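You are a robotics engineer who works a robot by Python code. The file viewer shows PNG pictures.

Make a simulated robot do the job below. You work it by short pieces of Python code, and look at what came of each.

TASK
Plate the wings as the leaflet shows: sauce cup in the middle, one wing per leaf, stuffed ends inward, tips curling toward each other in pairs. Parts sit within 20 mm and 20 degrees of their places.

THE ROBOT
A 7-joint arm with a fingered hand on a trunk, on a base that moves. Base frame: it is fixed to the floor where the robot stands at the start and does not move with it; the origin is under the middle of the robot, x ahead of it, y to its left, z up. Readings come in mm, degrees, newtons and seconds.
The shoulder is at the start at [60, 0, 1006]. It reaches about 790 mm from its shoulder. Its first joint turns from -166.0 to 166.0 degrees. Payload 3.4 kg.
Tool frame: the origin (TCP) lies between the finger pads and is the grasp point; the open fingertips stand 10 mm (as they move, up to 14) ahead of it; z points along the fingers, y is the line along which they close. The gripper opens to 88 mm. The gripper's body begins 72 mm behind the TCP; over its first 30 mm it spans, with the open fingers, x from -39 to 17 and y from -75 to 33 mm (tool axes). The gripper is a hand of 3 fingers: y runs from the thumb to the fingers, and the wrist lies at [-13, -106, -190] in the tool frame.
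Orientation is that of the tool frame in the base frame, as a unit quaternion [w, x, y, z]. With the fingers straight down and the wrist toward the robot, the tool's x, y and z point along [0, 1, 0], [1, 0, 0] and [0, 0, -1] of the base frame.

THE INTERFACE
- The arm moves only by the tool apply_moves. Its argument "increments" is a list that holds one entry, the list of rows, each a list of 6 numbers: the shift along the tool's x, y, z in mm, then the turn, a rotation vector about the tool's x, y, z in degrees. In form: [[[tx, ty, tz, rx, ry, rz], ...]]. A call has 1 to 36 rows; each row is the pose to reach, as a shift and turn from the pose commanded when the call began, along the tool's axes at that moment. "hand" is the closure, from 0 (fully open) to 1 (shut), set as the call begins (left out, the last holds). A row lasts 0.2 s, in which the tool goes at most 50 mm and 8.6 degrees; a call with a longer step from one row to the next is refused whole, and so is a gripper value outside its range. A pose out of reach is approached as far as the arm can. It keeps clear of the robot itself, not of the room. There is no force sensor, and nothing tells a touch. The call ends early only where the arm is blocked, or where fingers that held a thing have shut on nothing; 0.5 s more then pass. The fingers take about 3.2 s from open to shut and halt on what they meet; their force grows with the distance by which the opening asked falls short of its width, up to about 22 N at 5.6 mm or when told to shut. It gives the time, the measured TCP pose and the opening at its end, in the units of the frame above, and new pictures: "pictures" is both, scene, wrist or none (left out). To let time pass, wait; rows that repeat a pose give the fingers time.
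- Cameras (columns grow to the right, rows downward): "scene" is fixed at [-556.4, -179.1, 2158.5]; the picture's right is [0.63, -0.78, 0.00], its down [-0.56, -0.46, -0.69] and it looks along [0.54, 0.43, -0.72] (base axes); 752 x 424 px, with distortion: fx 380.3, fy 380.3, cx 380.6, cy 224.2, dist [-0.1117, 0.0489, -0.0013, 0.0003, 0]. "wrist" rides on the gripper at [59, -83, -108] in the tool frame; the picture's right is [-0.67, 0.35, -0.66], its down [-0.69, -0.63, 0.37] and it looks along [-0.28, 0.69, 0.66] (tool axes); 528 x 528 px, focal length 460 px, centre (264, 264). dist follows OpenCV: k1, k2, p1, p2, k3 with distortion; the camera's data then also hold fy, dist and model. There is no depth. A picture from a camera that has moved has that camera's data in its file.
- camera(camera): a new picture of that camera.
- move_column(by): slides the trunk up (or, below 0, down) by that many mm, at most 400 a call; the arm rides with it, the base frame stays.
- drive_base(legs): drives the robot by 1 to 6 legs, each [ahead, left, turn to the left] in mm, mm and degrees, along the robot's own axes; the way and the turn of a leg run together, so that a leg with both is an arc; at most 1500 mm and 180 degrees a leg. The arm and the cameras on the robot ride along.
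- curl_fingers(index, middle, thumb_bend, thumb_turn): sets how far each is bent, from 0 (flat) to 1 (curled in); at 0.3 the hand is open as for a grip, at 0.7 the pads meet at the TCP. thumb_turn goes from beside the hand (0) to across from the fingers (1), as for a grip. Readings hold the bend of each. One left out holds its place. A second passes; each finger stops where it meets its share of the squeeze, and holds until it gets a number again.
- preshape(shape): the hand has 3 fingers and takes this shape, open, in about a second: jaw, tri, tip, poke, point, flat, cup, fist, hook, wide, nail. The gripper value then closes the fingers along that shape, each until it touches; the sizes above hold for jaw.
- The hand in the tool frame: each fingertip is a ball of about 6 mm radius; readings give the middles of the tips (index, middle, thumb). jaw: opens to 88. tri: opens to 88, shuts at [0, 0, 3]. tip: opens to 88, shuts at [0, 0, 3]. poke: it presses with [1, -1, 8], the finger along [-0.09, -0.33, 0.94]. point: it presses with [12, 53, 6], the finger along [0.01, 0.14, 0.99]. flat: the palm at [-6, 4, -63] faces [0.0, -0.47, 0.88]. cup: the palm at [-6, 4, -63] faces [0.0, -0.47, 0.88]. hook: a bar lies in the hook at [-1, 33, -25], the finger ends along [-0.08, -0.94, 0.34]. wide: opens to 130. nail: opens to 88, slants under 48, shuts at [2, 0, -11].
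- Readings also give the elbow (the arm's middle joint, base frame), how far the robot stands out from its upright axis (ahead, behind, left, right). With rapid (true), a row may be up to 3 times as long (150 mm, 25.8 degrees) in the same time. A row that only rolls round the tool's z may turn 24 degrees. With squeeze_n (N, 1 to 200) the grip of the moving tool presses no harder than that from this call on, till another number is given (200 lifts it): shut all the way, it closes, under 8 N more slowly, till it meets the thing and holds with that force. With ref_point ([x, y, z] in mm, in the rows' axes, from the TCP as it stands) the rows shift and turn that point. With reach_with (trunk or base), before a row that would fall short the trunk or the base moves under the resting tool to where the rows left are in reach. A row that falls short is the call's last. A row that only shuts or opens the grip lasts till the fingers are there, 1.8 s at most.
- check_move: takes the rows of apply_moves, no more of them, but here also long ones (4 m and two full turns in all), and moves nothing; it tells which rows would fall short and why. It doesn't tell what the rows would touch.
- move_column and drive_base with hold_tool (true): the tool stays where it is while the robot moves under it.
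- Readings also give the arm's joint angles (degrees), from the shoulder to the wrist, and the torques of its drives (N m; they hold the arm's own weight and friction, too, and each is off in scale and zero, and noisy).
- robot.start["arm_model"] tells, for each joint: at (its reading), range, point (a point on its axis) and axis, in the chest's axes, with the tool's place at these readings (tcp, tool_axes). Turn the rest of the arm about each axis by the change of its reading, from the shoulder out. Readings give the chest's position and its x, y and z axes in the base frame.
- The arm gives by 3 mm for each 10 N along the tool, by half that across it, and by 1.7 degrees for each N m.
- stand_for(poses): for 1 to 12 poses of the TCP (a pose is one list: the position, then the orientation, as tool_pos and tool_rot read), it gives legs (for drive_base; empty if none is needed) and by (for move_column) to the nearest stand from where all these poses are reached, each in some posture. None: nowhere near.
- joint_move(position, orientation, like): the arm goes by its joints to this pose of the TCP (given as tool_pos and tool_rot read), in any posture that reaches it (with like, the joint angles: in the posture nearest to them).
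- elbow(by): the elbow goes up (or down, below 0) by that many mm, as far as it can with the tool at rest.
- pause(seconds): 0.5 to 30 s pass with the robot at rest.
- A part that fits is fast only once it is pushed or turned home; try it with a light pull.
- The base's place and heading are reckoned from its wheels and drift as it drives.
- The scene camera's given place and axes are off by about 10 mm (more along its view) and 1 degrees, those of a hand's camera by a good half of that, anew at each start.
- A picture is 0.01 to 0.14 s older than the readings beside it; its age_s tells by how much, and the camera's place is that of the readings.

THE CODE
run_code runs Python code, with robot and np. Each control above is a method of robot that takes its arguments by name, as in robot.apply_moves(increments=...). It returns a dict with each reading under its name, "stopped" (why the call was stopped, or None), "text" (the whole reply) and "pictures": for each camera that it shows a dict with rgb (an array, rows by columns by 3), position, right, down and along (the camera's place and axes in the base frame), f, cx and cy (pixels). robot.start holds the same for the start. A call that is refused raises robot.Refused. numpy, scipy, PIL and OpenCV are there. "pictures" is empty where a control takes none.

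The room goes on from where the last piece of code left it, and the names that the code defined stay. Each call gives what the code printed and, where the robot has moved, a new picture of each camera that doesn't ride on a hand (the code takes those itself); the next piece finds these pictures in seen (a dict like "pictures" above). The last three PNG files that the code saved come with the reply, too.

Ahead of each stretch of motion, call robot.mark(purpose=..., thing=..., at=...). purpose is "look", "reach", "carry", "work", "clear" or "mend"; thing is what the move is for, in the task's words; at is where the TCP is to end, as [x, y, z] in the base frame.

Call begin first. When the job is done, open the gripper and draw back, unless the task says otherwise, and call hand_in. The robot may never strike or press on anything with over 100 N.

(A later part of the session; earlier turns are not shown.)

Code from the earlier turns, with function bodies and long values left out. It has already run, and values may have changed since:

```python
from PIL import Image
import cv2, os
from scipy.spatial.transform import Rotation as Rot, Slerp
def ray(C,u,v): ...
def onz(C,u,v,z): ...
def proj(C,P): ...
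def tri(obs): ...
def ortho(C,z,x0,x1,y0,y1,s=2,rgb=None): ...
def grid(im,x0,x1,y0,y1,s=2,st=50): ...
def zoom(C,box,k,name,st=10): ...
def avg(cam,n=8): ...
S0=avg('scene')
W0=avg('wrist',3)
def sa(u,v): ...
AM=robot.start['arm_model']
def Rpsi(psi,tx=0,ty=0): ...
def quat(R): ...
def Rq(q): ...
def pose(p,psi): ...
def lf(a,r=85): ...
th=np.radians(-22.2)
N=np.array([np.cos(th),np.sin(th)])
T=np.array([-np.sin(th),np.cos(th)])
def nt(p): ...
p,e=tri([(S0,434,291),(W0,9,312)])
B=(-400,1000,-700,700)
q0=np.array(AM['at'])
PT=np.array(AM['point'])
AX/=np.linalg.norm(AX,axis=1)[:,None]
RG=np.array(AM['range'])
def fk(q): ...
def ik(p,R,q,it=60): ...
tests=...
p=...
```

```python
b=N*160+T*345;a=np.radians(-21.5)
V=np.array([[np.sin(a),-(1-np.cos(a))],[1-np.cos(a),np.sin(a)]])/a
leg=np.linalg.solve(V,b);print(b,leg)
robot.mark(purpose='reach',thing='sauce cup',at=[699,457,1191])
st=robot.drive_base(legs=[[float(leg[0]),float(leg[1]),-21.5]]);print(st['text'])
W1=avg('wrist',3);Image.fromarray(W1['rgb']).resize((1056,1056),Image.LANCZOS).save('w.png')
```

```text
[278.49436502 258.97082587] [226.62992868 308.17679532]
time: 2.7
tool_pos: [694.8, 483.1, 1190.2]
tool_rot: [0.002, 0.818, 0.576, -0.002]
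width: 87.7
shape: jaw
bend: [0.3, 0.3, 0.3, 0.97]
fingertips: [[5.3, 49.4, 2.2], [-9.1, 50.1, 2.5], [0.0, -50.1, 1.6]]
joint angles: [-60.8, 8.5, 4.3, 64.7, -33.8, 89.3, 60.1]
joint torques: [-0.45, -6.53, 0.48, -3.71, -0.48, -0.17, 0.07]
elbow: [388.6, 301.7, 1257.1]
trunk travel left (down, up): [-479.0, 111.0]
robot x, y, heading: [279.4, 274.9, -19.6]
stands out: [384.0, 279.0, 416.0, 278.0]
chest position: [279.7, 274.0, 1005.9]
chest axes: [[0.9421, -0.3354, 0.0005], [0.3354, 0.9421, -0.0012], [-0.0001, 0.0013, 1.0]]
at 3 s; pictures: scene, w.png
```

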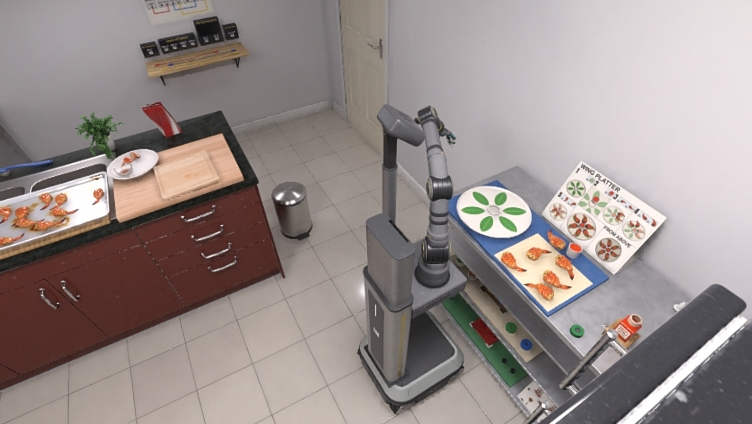

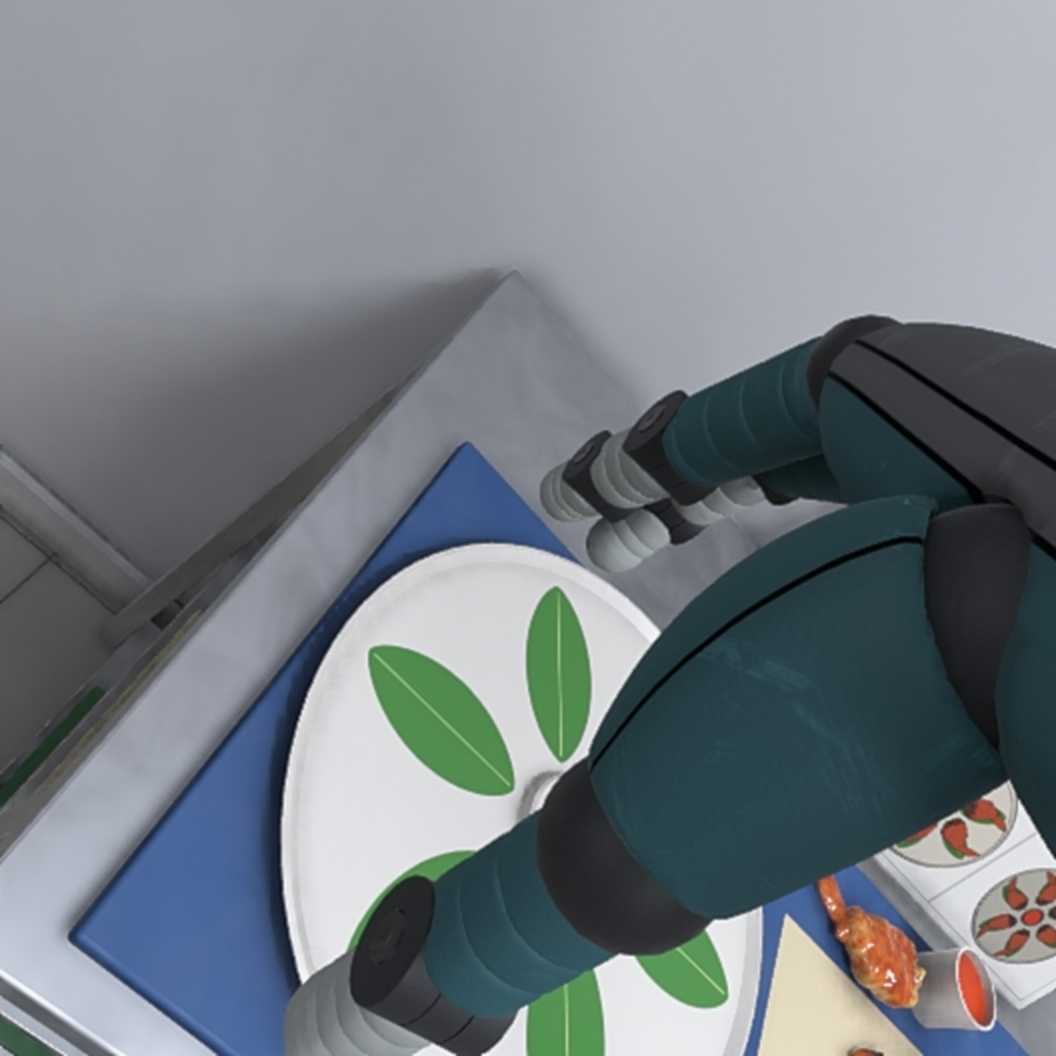

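```python
def tool(st): return np.array(st['tool_pos'],float),Rq(st['tool_rot'])
p,R=tool(st)
CAMp=R.T@(W1['position']-p);CAMR=R.T@np.stack([W1['right'],W1['down'],W1['along']],1);print(CAMp,CAMR)
def camat(p,R):
    M=R@CAMR;return dict(position=np.array(p)+R@CAMp,right=M[:,0],down=M[:,1],along=M[:,2],f=460.5,cx=264.,cy=264.)
mask=np.zeros((528,528),np.uint8)
cv2.fillPoly(mask,[(np.array([(283,1056),(290,995),(350,950),(390,885),(435,878),(535,815),(590,755),(630,660),(740,550),(850,505),(760,500),(690,540),(610,573),(585,525),(545,515),(545,470),(660,395),(810,340),(860,315),(960,322),(1056,345),(1056,850),(1005,780),(860,865),(710,925),(650,955),(605,950),(520,1010),(480,1056)])//2).astype(np.int32)],255)
def simview(p,R,z=905):
    C=camat(p,R);u,v=np.meshgrid(np.arange(528),np.arange(528))
    r=((u-264)/460.5)[...,None]*C['right']+((v-264)/460.5)[...,None]*C['down']+C['along']
    k=np.clip((z-C['position'][2])/np.minimum(r[...,2],-1e-3),0,3000)
    uv=proj(S0,(C['position']+r*k[...,None]).reshape(-1,3)).reshape(528,528,2).astype(np.float32)
    im=cv2.remap(S0['rgb'],uv[...,0],uv[...,1],cv2.INTER_LINEAR);im[mask>0]//=3;return im
vs=[([640,300,1130],-35),([610,220,1100],-30),([620,140,1090],-25),([620,20,1070],-35),([640,-80,1050],-35),([700,-160,1010],-25)]
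ims=[simview(p,Rpsi(s)) for p,s in vs]
Image.fromarray(np.vstack([np.hstack(ims[:3]),np.hstack(ims[3:])])).save('a.png')
for n,a,b_,c_ in [('mat nl',(52,311),(147,129),(68,937)),('mat fl',(335,199),(301,110),(467,441)),('leafA tip',(216,260),(252,127),(371,648)),('leafA in',(290,323),(289,193),(513,790)),('leafF tip',(378,262),(319,158),(557,586))]:
    print(n,*tri([(W0,*b_),(W1,c_[0]/2-.5,c_[1]/2-.5)]),*tri([sa(*a),(W1,c_[0]/2-.5,c_[1]/2-.5)]))
```

```text
[  56.6142107   -84.85038665 -107.89917994] [[-0.67118207 -0.68595922 -0.28117605]
 [ 0.35081123 -0.62799187  0.69454706]
 [-0.65303205  0.36751997  0.66214871]]
mat nl [686.09030895 447.07855625 887.71627426] [3.8, 3.8] [684.71428423 450.83385157 889.2080956 ] [0.5, 0.5]
mat fl [1030.73854114  304.3394362   881.57806959] [5.5, 5.5] [1022.6753527   312.62017469  886.322798  ] [1.0, 1.0]
leafA tip [847.57573367 352.30392759 898.5308309 ] [3.3, 3.3] [843.85128671 357.25617298 899.95381061] [0.9, 0.9]
leafA in [802.36355812 246.12828468 899.47299539] [3.5, 3.5] [799.38514584 253.6708322  905.30834524] [1.5, 1.5]
leafF tip [944.79519099 228.93244731 897.06346069] [2.2, 2.2] [946.42743728 228.95727512 895.97825796] [2.2, 2.2]
at 3 s; pictures: a.png
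```

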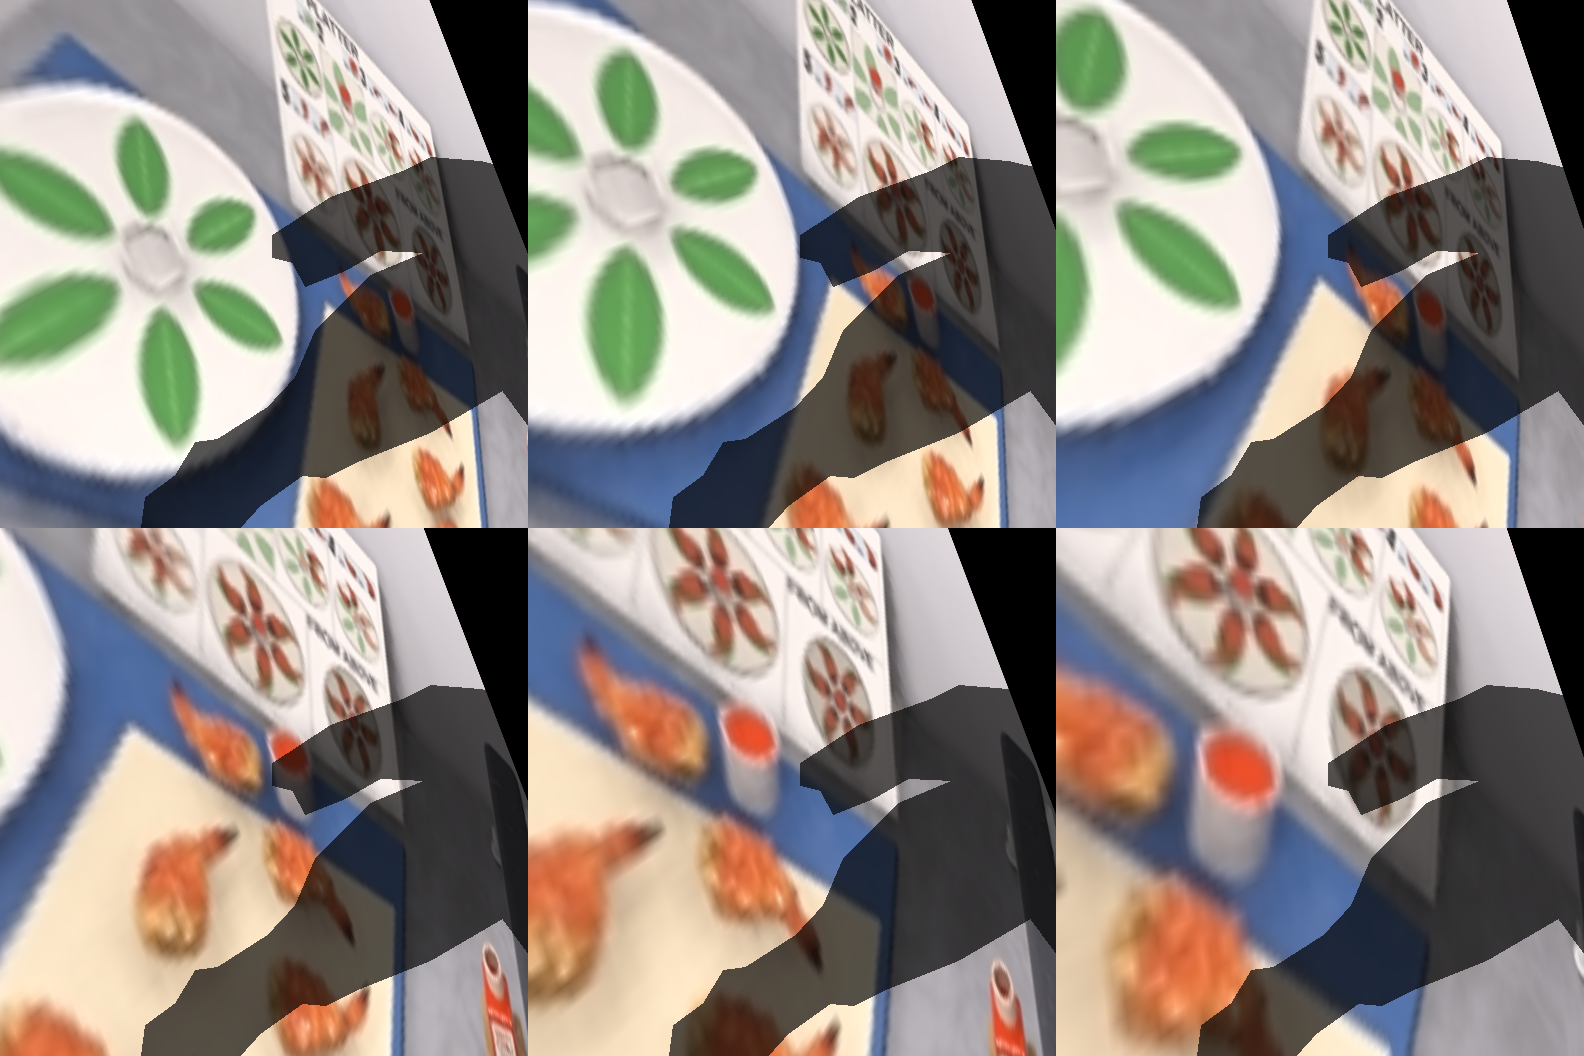

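```python
CMD=list(tool(st));LOG=[];VIEWS={}
def path(wps,v=42,w=7.5,blend=40,endv=None,startv=None):
    # wps: list of (p,R); rounded corners, eased ends; returns poses per row
    P=[CMD[0]]+[np.array(a,float) for a,_ in wps];Rs=Rot.from_matrix([CMD[1]]+[b for _,b in wps])
    L=[max(np.linalg.norm(P[i+1]-P[i]),np.degrees((Rs[i+1]*Rs[i].inv()).magnitude())*v/w,1e-3) for i in range(len(P)-1)]
    s=np.r_[0,np.cumsum(L)];n=max(int(s[-1]*2),8);ss=np.linspace(0,s[-1],n)
    X=np.stack([np.interp(ss,s,np.array(P)[:,k]) for k in range(3)],1);Q=Slerp(s,Rs)(np.clip(ss,0,s[-1])).as_quat()
    for i in range(1,n):
        if Q[i]@Q[i-1]<0:Q[i]*=-1
    Y=np.c_[X,Q];Y0=Y.copy()
    f=lambda t:np.array([np.interp(t,ss,Y0[:,k]) for k in range(7)])
    for i in range(1,len(P)-1):
        r=min(blend,L[i-1]/2,L[i]/2);m=np.where(abs(ss-s[i])<r)[0];u=((ss[m]-s[i]+r)/(2*r))[:,None]
        Y[m]=(1-u)**2*f(s[i]-r)+2*u*(1-u)*f(s[i])+u*u*f(s[i]+r)
    ev=endv or min(v,10);sv=startv or min(v,14);acc=12.
    vel=np.minimum(v,np.minimum(np.sqrt(sv**2+2*acc*ss),np.sqrt(ev**2+1.2*acc*(s[-1]-ss))))
    t=np.r_[0,np.cumsum(np.diff(ss)/vel[1:])];k=int(np.ceil(t[-1]));sk=np.interp(np.arange(1,k+1)*t[-1]/k,t,ss)
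    Z=np.stack([np.interp(sk,ss,Y[:,j]) for j in range(7)],1)
    return [(z[:3],Rot.from_quat(z[3:]).as_matrix()) for z in Z]
def torows(ps): return [[float(x) for x in np.r_[CMD[1].T@(p-CMD[0]),Rot.from_matrix(CMD[1].T@R).as_rotvec(degrees=True)]] for p,R in ps]
def check(wps): return robot.check_move(increments=[torows([(np.array(a,float),b) for a,b in wps])])['text']
def brief(r):
    p,R=tool(r)
    print('stopped',r['stopped'],'t',r['time'],'pos',r['tool_pos'],'err',(p-CMD[0]).round(1),Rot.from_matrix(R@CMD[1].T).as_rotvec(degrees=True).round(1),'width',r['width'],'\n q',r['joint angles'],'elbow',r['elbow'],'trunk',r['trunk travel left (down, up)'],'\n tips',r['fingertips'],'tq',r['joint torques'])
def run(ps,**kw):
    global st
    st=robot.apply_moves(increments=[torows(ps)],**kw)
    CMD[0],CMD[1]=ps[-1]
    brief(st);p,R=tool(st)
    if st['stopped'] or np.linalg.norm(p-CMD[0])>8: print('!!!',st['text'])
    LOG.append((CMD[0].copy(),CMD[1].copy(),p,R));return st
def go(wps,v=42,w=7.5,blend=40,endv=None,startv=None,**kw): return run(path(wps,v,w,blend,endv,startv),**kw)
def snap(name,show=True,n=3):
    C=avg('wrist',n);C['cmd']=(CMD[0].copy(),CMD[1].copy());C['tool']=tool(st);C['tips']=st['fingertips'];VIEWS[name]=C
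    if show: zoom(C,(0,0,528,528),2,name+'.png',50)
    return C
print(check([([645,290,1125],Rpsi(-32)),([650,-60,1055],Rpsi(-35)),([765,-180,1000],Rpsi(-25)),([765,-180,925],Rpsi(-25))]))
robot.mark(purpose='reach',thing='sauce cup',at=[765,-180,925])
go([([645,290,1125],Rpsi(-32))],endv=20)
W2=snap('w2')
```

```text
every row is in reach
fingertips at the last pose, as now bent (base frame): [[812.0, -197.0, 922.0], [807.0, -210.0, 921.0], [720.0, -160.0, 923.0]]
stopped None t 5.2 pos [645.4, 288.3, 1126.3] err [ 0.4 -1.7  1.3] [ 0.3 -0.1 -0.1] width 87.7 
 q [-51.3, -25.2, -7.5, 110.4, -34.4, 74.5, 59.9] elbow [269.6, 205.4, 1258.2] trunk [-479.0, 111.0] 
 tips [[5.3, 49.4, 2.2], [-9.1, 50.1, 2.5], [0.0, -50.1, 1.6]] tq [-0.13, -0.69, 0.37, -4.06, -0.4, -0.2, 0.05]
at 5 s; pictures: scene, w2.png
```

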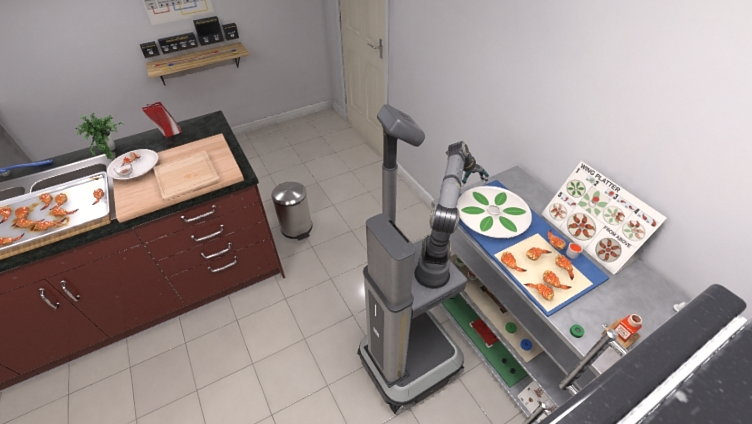

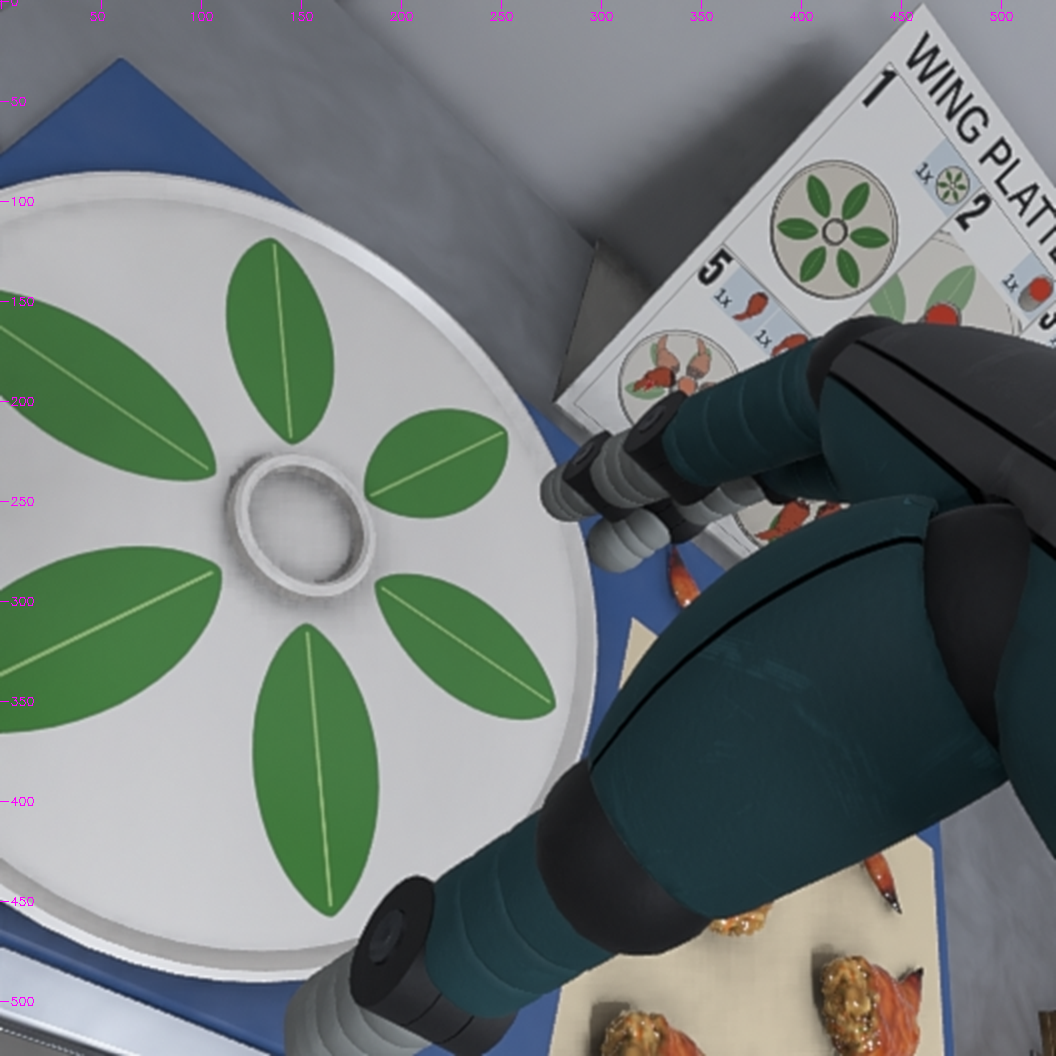

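```python
go([([645,-70,1065],Rpsi(-34))],endv=16,startv=20)
W3=snap('w3')
```

```text
stopped None t 8.6 pos [646.2, -70.0, 1063.2] err [ 1.2  0.  -1.8] [ 0.2 -0.   0.4] width 87.7 
 q [-69.6, -28.1, -81.1, 97.7, -31.6, 50.6, 6.6] elbow [283.9, 138.9, 1240.2] trunk [-479.0, 111.0] 
 tips [[5.3, 49.4, 2.2], [-9.1, 50.1, 2.5], [0.0, -50.1, 1.6]] tq [0.15, 4.85, 3.77, -3.53, -0.07, -0.38, 0.11]
at 9 s; pictures: scene, w3.png
```

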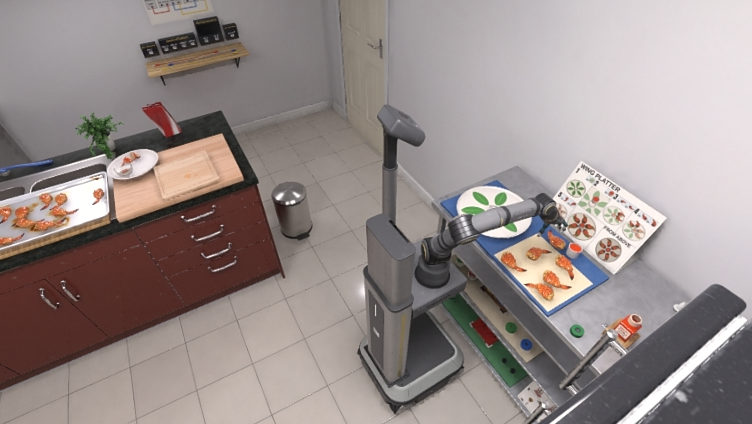

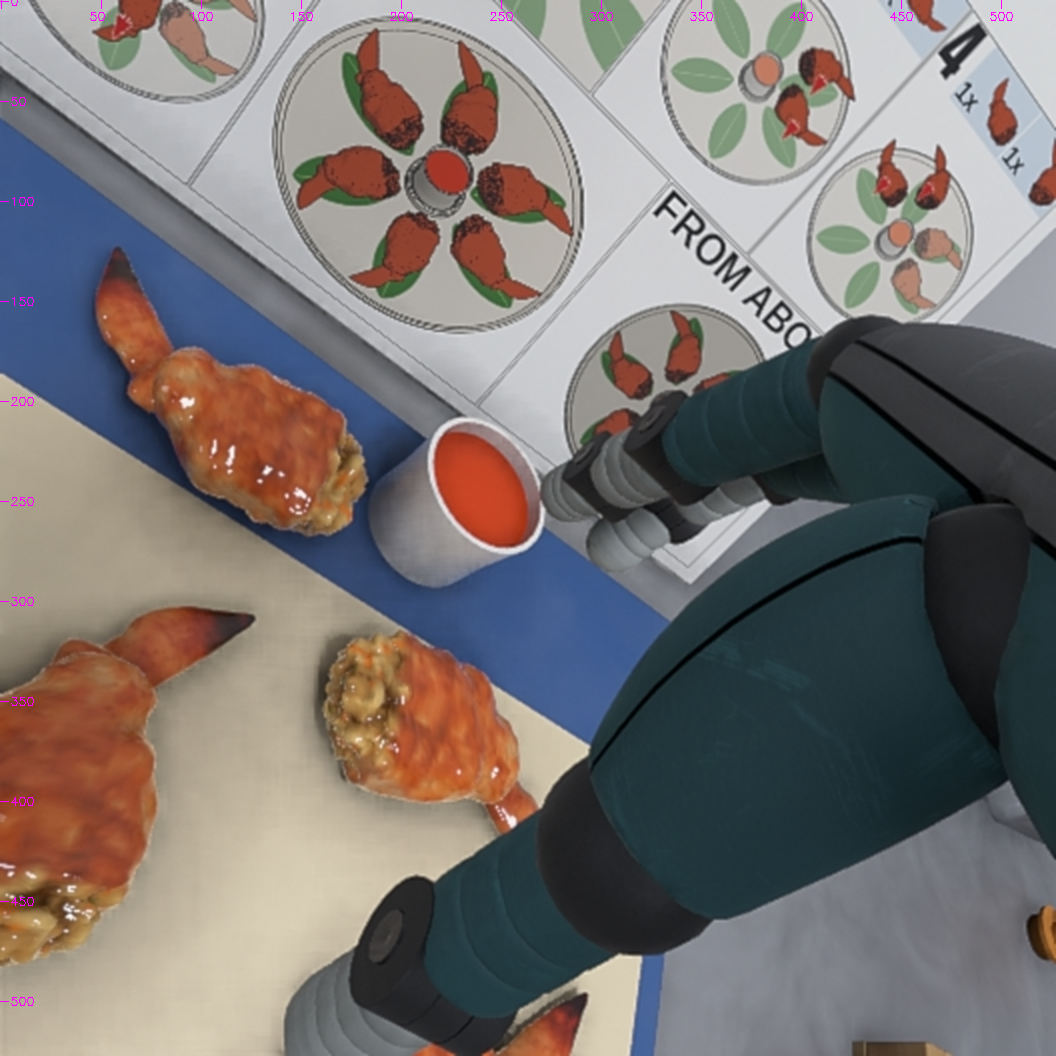

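```python
VIEWS['w0']=W0;VIEWS['w1']=W1;VIEWS['s']=S0
h=lambda x,y:(x/2-.25,y/2-.25)
sx=lambda u,v:(430+u/5-.4,140+v/5-.4)
OBS={'mat_fl':{'s':sx(335,199),'w0':(301,110),'w1':h(467,441),'w2':h(121,58)},
'mat_nl':{'s':sx(52,311),'w0':(147,129),'w1':h(68,937)},
'pap_fl':{'s':sx(540,465),'w1':h(785,913),'w2':h(632,617)},
'pap_fr':{'s':sx(815,718),'w0':(480,487),'w2':h(932,848)},
'lf_bl':{'s':sx(557,375),'w2':h(555,400)},
'lf_tl':{'s':sx(756,103),'w2':h(922,3)},
'lf_br':{'s':sx(920,673),'w0':(492,443),'w1':h(1023,1010),'w3':h(690,583)},
'tipA':{'s':sx(604,449),'w2':h(673,546),'w3':h(118,247)},
'tipC':{'s':sx(710,699),'w0':(454,480),'w2':h(900,912)},
'tipE':{'s':sx(708,736),'w0':(458,509),'w2':h(921,968),'w3':h(586,993)},
'tipB':{'s':sx(608,561),'w3':h(254,619)},
'tab_fl':{'s':sx(435,128),'w0':(332,86),'w1':h(514,270)}}
def sheet(OBS,name,r=12,k=7):
    tiles=[]
    for n,d in OBS.items():
        for vn,(u,v) in d.items():
            M=np.array([[k,0,r*k-u*k],[0,k,r*k-v*k]],float)
            t=cv2.warpAffine(VIEWS[vn]['rgb'],M,(2*r*k,2*r*k),flags=cv2.INTER_CUBIC)
            cv2.drawMarker(t,(r*k,r*k),(0,255,0),cv2.MARKER_CROSS,14,1);cv2.putText(t,n+' '+vn,(2,12),0,.45,(255,0,255),1);tiles.append(t)
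    while len(tiles)%8:tiles.append(tiles[0]*0)
    Image.fromarray(np.vstack([np.hstack(tiles[i:i+8]) for i in range(0,len(tiles),8)])).save(name)
sheet(OBS,'a.png')
```

```text
at 9 s; pictures: a.png
```

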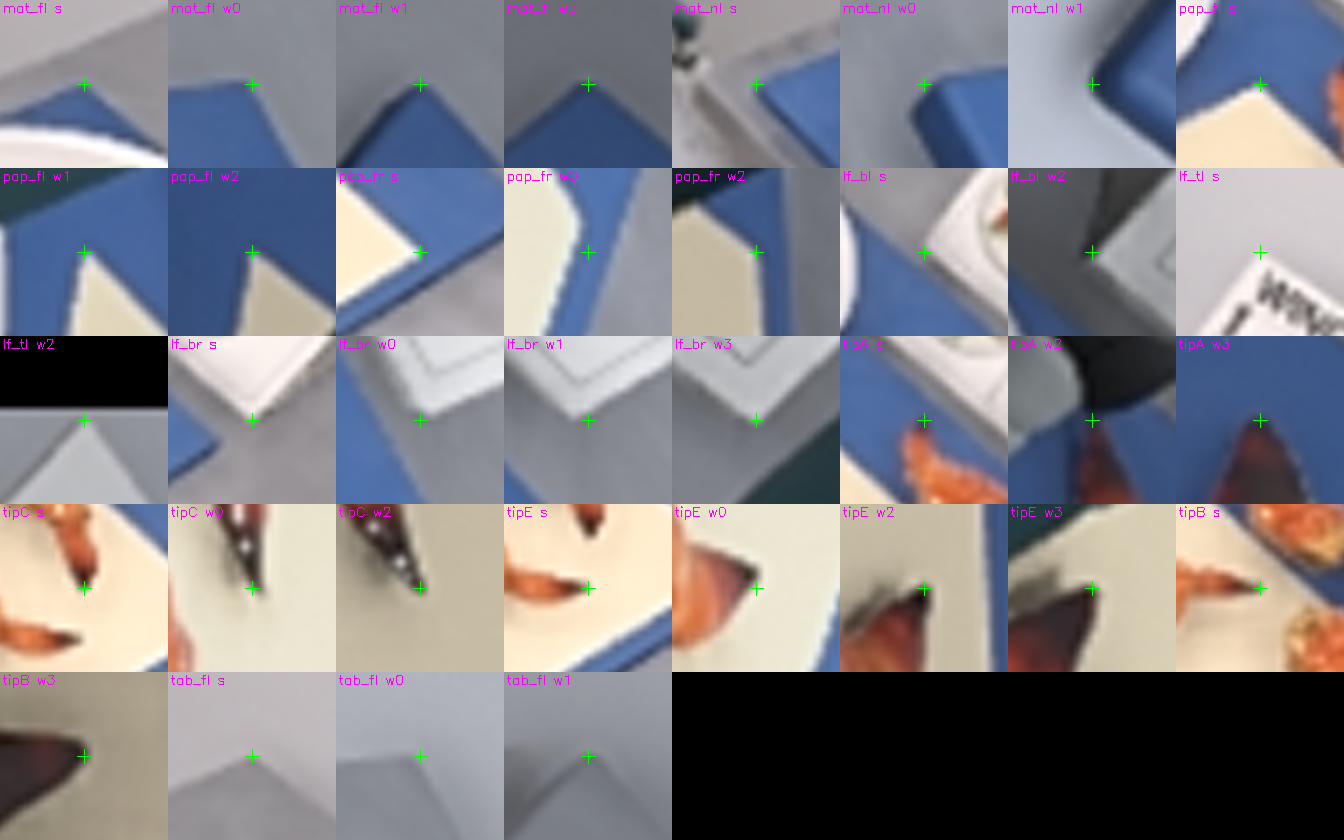

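```python
from scipy.optimize import least_squares
OBS['pap_fr']['w0']=(479.3,482.5);OBS['lf_br']['w1']=(509.5,504.8);OBS['mat_nl']['w0']=(148.3,128.4);OBS['mat_nl']['w1']=(38.5,468.5);OBS['tipE']['w0']=(458.5,506.5);OBS['tipC']['w0']=(455.3,481);OBS['lf_br']['w0']=(492.5,442.8)
del OBS['mat_nl']
def leafpts(C,wrist=True,cen=(798,213),z=900):
    im=C['rgb'].astype(float);g=im[...,1]-(im[...,0]+im[...,2])/2
    k=4;G=cv2.resize(g,None,fx=k,fy=k,interpolation=cv2.INTER_LINEAR)
    thr=np.median(g[g>35])/2 if (g>35).sum()>30 else 25
    cs,_=cv2.findContours((G>thr).astype(np.uint8),cv2.RETR_EXTERNAL,cv2.CHAIN_APPROX_NONE)
    md=cv2.dilate(mask,np.ones((15,15),np.uint8));out=[]
    for c_ in cs:
        if len(c_)<150: continue
        for u,v in (c_[::max(1,len(c_)//30),0]+.5)/k-.5:
            if u<3 or v<3 or u>im.shape[1]-4 or v>im.shape[0]-4: continue
            if wrist and md[int(v),int(u)]: continue
            P=onz(C,u,v,z)
            if np.linalg.norm(P[:2]-cen)<175: out.append((u,v))
    return np.array(out)
LP={n:leafpts(VIEWS[n],n!='s') for n in ('s','w0','w1','w2')}
def rays(C,uv):
    K=np.array([[C['f'],0,C['cx']],[0,C.get('fy',C['f']),C['cy']],[0,0,1.]]);d=C.get('dist',None)
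    p=cv2.undistortPoints(np.array(uv,float).reshape(-1,1,2),K,None if d is None else np.array(d))[:,0]
    return p[:,:1]*C['right']+p[:,1:]*C['down']+C['along']
def onzs(C,uv,z):
    r=rays(C,uv);return C['position']+r*((z-C['position'][2])/r[:,2])[:,None]
def adj(C,d):
    M=np.stack([C['right'],C['down'],C['along']],1);D=dict(C)
    D['position']=C['position']+M@d[:3];M=M@Rot.from_rotvec(d[3:6],degrees=True).as_matrix()
    D['right'],D['down'],D['along']=M.T;return D
def corr(C,d):
    D=adj(C,d);D['cx']=C['cx']-.5;D['cy']=C['cy']-.5;return D
EXTRA=[]
def BA(verbose=True):
    global CAM,PTS,PL,MOUNT
    vn=sorted({v for d in OBS.values() for v in d}|set(LP));pn=list(OBS)
    x0=np.r_[np.zeros(6+6*len(vn)),[798,213,900,7,98,55,26],np.concatenate([tri([(VIEWS[v],*uv) for v,uv in OBS[n].items()])[0] for n in pn])]
    def un(x):
        cams={v:corr(VIEWS[v],x[6+6*i:12+6*i]+(0 if v=='s' else x[:6])) for i,v in enumerate(vn)};o=6+6*len(vn)
        return cams,x[o:o+7],dict(zip(pn,x[o+7:].reshape(-1,3)))
    def res(x):
        cams,pl,pts=un(x);r=[x[:6]/[4,4,4,.5,.5,.5]]
        for i,v in enumerate(vn):
            d=x[6+6*i:12+6*i];C=VIEWS[v];M=np.stack([C['right'],C['down'],C['along']],1)
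            sg={'s':[20,20,12,1,1,1.5],'w0':[12,12,1,.15,.15,1]}.get(v,[1,1,1,.15,.15,.15]);r.append(np.r_[M@d[:3],M@d[3:]]/sg)
        for n in pn:
            for v,uv in OBS[n].items(): r.append((proj(cams[v],pts[n])[0]-uv)/(.5 if v=='s' else .8))
        for v,uv in LP.items():
            P=onzs(cams[v],uv,pl[2])[:,:2]-pl[:2];a=np.arctan2(P[:,1],P[:,0])-np.radians(pl[3]);a=(a+np.pi/6)%(np.pi/3)-np.pi/6;rr=np.linalg.norm(P,axis=1)
            X=rr*np.cos(a)-pl[4];Y=rr*np.sin(a);e=np.sqrt((X/pl[5])**2+(Y/pl[6])**2);gr=np.sqrt((X/pl[5]**2)**2+(Y/pl[6]**2)**2)/e
            r.append((e-1)/gr/(2.5 if v in('s','w0') else 1.2))
        r.append([(pts['pap_fl'][2]-pts['pap_fr'][2])/.5,(pts['pap_fl'][2]-pts['mat_fl'][2]-.5)/1])
        for f in EXTRA: r.append(f(x[:6],cams,pl,pts))
        return np.concatenate(r)
    s=least_squares(res,x0,loss='soft_l1',x_scale='jac');CAM,PL,PTS=un(s.x);MOUNT=s.x[:6]
    cov=np.sqrt(np.diag(np.linalg.inv(s.jac.T@s.jac)));o=6+6*len(vn)
    print('mount',MOUNT.round(2),'sd',cov[:6].round(2),'\nplate',PL.round(1),cov[o:o+7].round(1),'rms',np.sqrt(np.mean(s.fun**2)).round(2))
    if verbose:
        for i,v in enumerate(vn): print(v,s.x[6+6*i:12+6*i].round(2))
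        for n in pn: print(n,PTS[n].round(1),{v:float(np.linalg.norm(proj(CAM[v],PTS[n])[0]-uv).round(1)) for v,uv in OBS[n].items()})
BA()
```

```text
mount [ 0.67  0.97 -1.07  0.22  0.04  0.16] sd [3.87 3.88 4.02 0.2  0.16 0.18] 
plate [782.9 216.3 909.    7.9  98.3  53.1  26. ] [4.4 4.3 4.6 0.2 0.5 0.3 0.2] rms 0.57
s [ 6.83  2.16 10.35  0.32 -0.26 -0.19]
w0 [-1.67 -2.96 -0.4   0.4  -0.27 -0.43]
w1 [0.33 0.09 0.14 0.07 0.08 0.05]
w2 [-0.57  0.18  0.13 -0.03 -0.05 -0.03]
w3 [ 0.11 -0.07 -0.14  0.    0.02  0.01]
mat_fl [1015.8  315.5  896.6] {'s': 0.2, 'w0': 1.2, 'w1': 0.3, 'w2': 0.3}
pap_fl [791.5  -6.5 897. ] {'s': 0.5, 'w1': 0.2, 'w2': 0.2}
pap_fr [ 672.  -303.9  897. ] {'s': 0.1, 'w0': 0.3, 'w2': 0.3}
lf_bl [936.1  29.6 885.2] {'s': 0.8, 'w2': 0.4}
lf_tl [1074.7  -21.7 1147.5] {'s': 0.6, 'w2': 0.2}
lf_br [ 786.2 -363.1  887.5] {'s': 0.1, 'w0': 0.2, 'w1': 0.4, 'w3': 0.2}
tipA [846.  -47.8 902.1] {'s': 0.1, 'w2': 0.2, 'w3': 0.1}
tipC [ 628.8 -226.3  903.3] {'s': 0.3, 'w0': 0.1, 'w2': 0.2}
tipE [ 595.4 -238.3  902.7] {'s': 0.4, 'w0': 0.6, 'w2': 0.2, 'w3': 0.0}
tipB [ 715.3 -102.3  906.4] {'s': 0.1, 'w3': 0.0}
tab_fl [1217.9  291.2  883.4] {'s': 0.1, 'w0': 1.3, 'w1': 0.8}
at 9 s; pictures: none, as the robot has not moved
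```

```python
def circ(c,r,n=72):
    a=np.linspace(0,2*np.pi,n);return np.c_[c[0]+r*np.cos(a),c[1]+r*np.sin(a),np.full(n,c[2])]
def over(C,box,k,curves=(),balls=(),st_=10):
    x0,y0,x1,y1=box
    im=np.array(Image.fromarray(C['rgb']).crop(box).resize(((x1-x0)*k,(y1-y0)*k),Image.LANCZOS))
    for cv_ in curves:
        for u,v in (proj(C,cv_)-[x0,y0]+.5)*k: cv2.circle(im,(int(u),int(v)),1,(0,255,0),-1)
    for P,r in balls:
        d=P-C['position'];D=np.linalg.norm(d);d/=D;e1=np.cross(d,[0,0,1]);e1/=np.linalg.norm(e1);e2=np.cross(d,e1);a=np.linspace(0,6.283,50)[:,None]
        for u,v in (proj(C,P+r*(np.cos(a)*e1+np.sin(a)*e2))-[x0,y0]+.5)*k: cv2.circle(im,(int(u),int(v)),1,(255,255,0),-1)
    for x in range(-(-x0//st_)*st_,x1,st_):
        c=int((x-x0+.5)*k);cv2.line(im,(c,0),(c,8),(255,0,255),1);cv2.putText(im,str(x),(c-12,20),0,.4,(255,0,255),1)
    for y in range(-(-y0//st_)*st_,y1,st_):
        c=int((y-y0+.5)*k);cv2.line(im,(0,c),(8,c),(255,0,255),1);cv2.putText(im,str(y),(10,c+4),0,.4,(255,0,255),1)
    return im
sv=lambda im,n:Image.fromarray(im).save(n)
ct,e=tri([(CAM['w3'],*h(486,485)),(CAM['w1'],*h(976,989)),(CAM['s'],535+367/9-.5,155+833/9-.5)]);print(ct,e)
sv(over(CAM['w3'],(170,190,340,310),7,[circ(ct,25),circ([ct[0],ct[1],897],22)],[(W3['tool'][0]+W3['tool'][1]@np.array(t),6) for t in W3['tips']]),'a.png')
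sv(over(CAM['w2'],(95,210,205,320),8,[circ([*PL[:2],PL[2]+7],30),circ([*PL[:2],PL[2]+7],25),circ([*PL[:2],PL[2]],25)]),'b.png')
sv(over(CAM['w3'],(110,400,300,560),5,[],[(W3['tool'][0]+W3['tool'][1]@np.array(t),6) for t in W3['tips']]),'c.png')
for C in (W2,W3): print(C['tool'][1].T@(C['position']-C['tool'][0]))
```

```text
[ 770.42375412 -177.00875812  941.12576297] [1.0, 0.3, 1.0]
[  58.13842527  -83.61304215 -107.15485379]
[  57.11214048  -82.57757979 -108.07810474]
at 9 s; pictures: a.png, b.png, c.png
```

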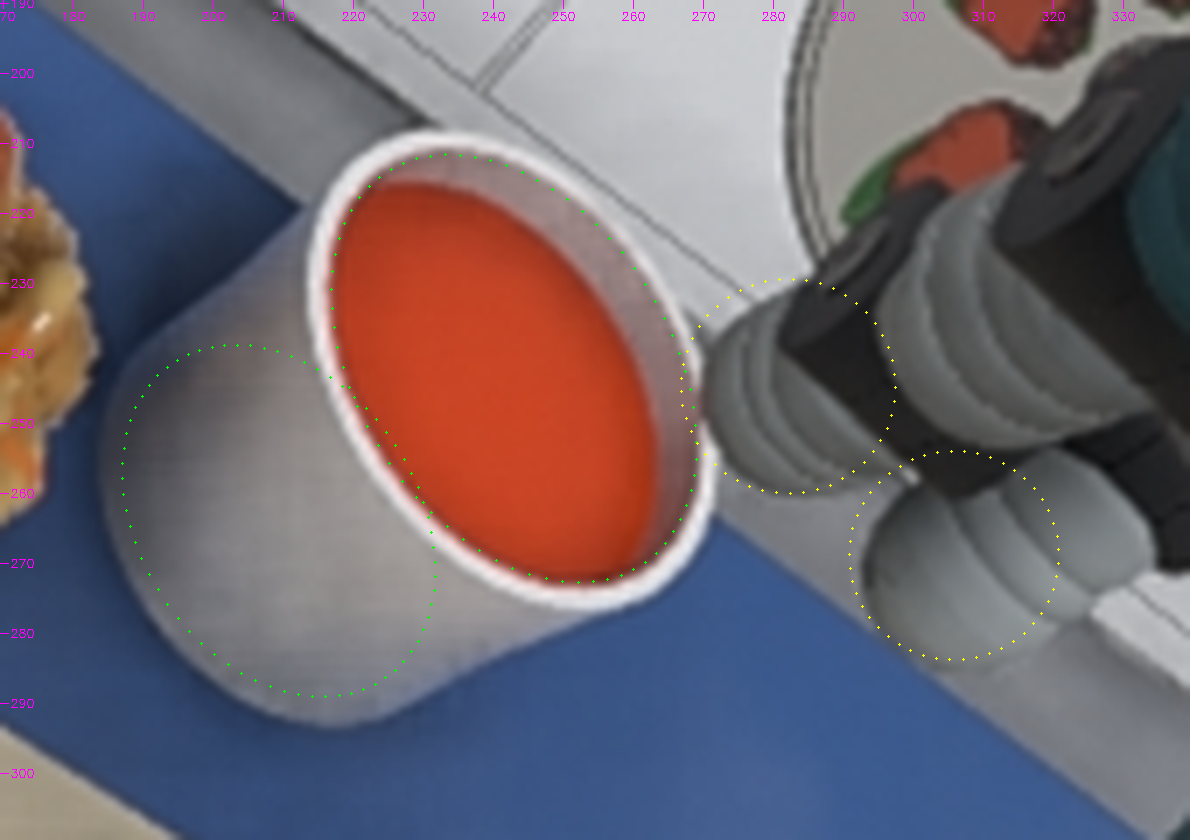

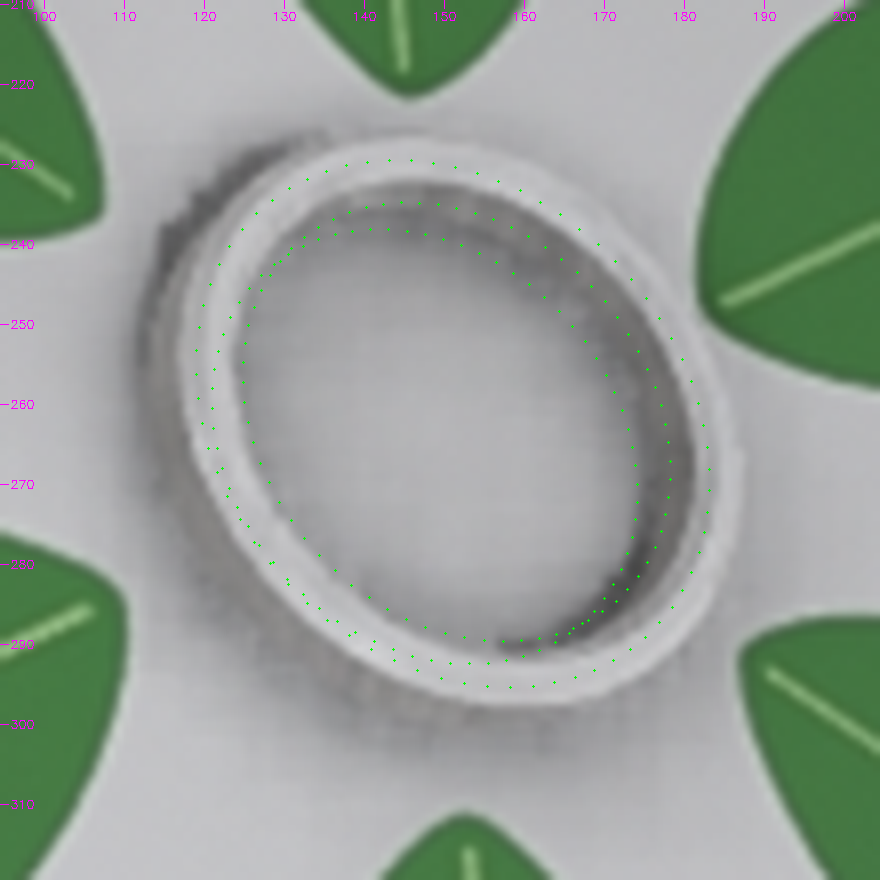

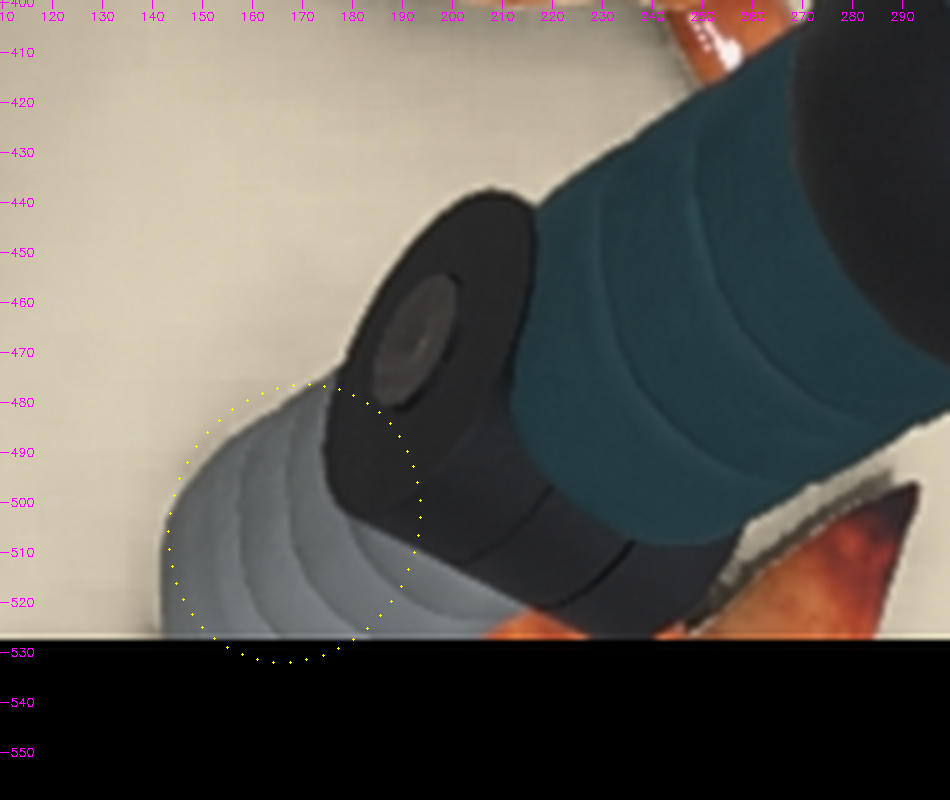

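```python
def fitc(C,uv,z):
    P=onzs(C,uv,z)[:,:2];s=least_squares(lambda x:np.linalg.norm(P-x[:2],axis=1)-x[2],[*P.mean(0),25]);return s.x.round(1),np.abs(s.fun).max().round(1)
zp=lambda pts,k,o:np.array(pts)/k-.5+o
rim=zp([(435,129),(330,190),(307,280),(340,410),(430,535),(585,610),(680,570),(715,480),(690,330),(600,205),(520,150)],7,(170,190))
bot=zp([(100,460),(125,570),(200,670),(330,725),(115,385)],7,(170,190))
for z in (939,941,943): print('rim',z,fitc(CAM['w3'],rim,z))
print('bot',fitc(CAM['w3'],bot,896.5))
ro=zp([(415,137),(250,200),(180,350),(220,510),(350,650),(520,705),(680,640),(742,480),(690,300),(570,185)],8,(95,210))
ri=zp([(420,183),(290,230),(233,350),(270,490),(380,610),(520,656),(650,600),(697,470),(650,315),(550,222)],8,(95,210))
for z in (916,918,920): print('ring',z,fitc(CAM['w2'],ro,z),fitc(CAM['w2'],ri,z))
B=(450,900,-350,100)
sv(grid(ortho(CAM['w3'],912,*B,s=2.4),*B,s=2.4),'a.png');sv(grid(ortho(CAM['s'],912,*B,s=2.4),*B,s=2.4),'b.png')
# leaflet plane
o_=PTS['lf_bl'];e1=PTS['lf_br']-o_;e2=PTS['lf_tl']-o_;print(np.linalg.norm(e1),np.linalg.norm(e2))
def leaflet(C,u0,u1,v0,v1,s):
    U,V_=np.meshgrid(np.arange(u0,u1,1/s),np.arange(v1,v0,-1/s))
    P=o_+U[...,None]*e1/np.linalg.norm(e1)+V_[...,None]*e2/np.linalg.norm(e2)
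    uv=proj(C,P.reshape(-1,3)).reshape(U.shape+(2,)).astype(np.float32);return cv2.remap(C['rgb'],uv[...,0],uv[...,1],cv2.INTER_CUBIC)
sv(leaflet(CAM['w3'],0,420,0,297,3.4),'c.png')
```

```text
rim 939 (array([ 772. , -179. ,   28.2]), np.float64(0.4))
rim 941 (array([ 770.6, -177.3,   27.9]), np.float64(0.4))
rim 943 (array([ 769.2, -175.6,   27.7]), np.float64(0.4))
bot (array([ 771.3, -178.3,   25.9]), np.float64(0.1))
ring 916 (array([783.8, 214.9,  32.8]), np.float64(0.7)) (array([783.8, 215. ,  27.1]), np.float64(0.4))
ring 918 (array([782.7, 215.9,  32.6]), np.float64(0.7)) (array([782.7, 216. ,  26.9]), np.float64(0.4))
ring 920 (array([781.5, 217. ,  32.3]), np.float64(0.7)) (array([781.5, 217.1,  26.7]), np.float64(0.4))
420.34179565880254 301.1386490441503
at 9 s; pictures: a.png, b.png, c.png
```

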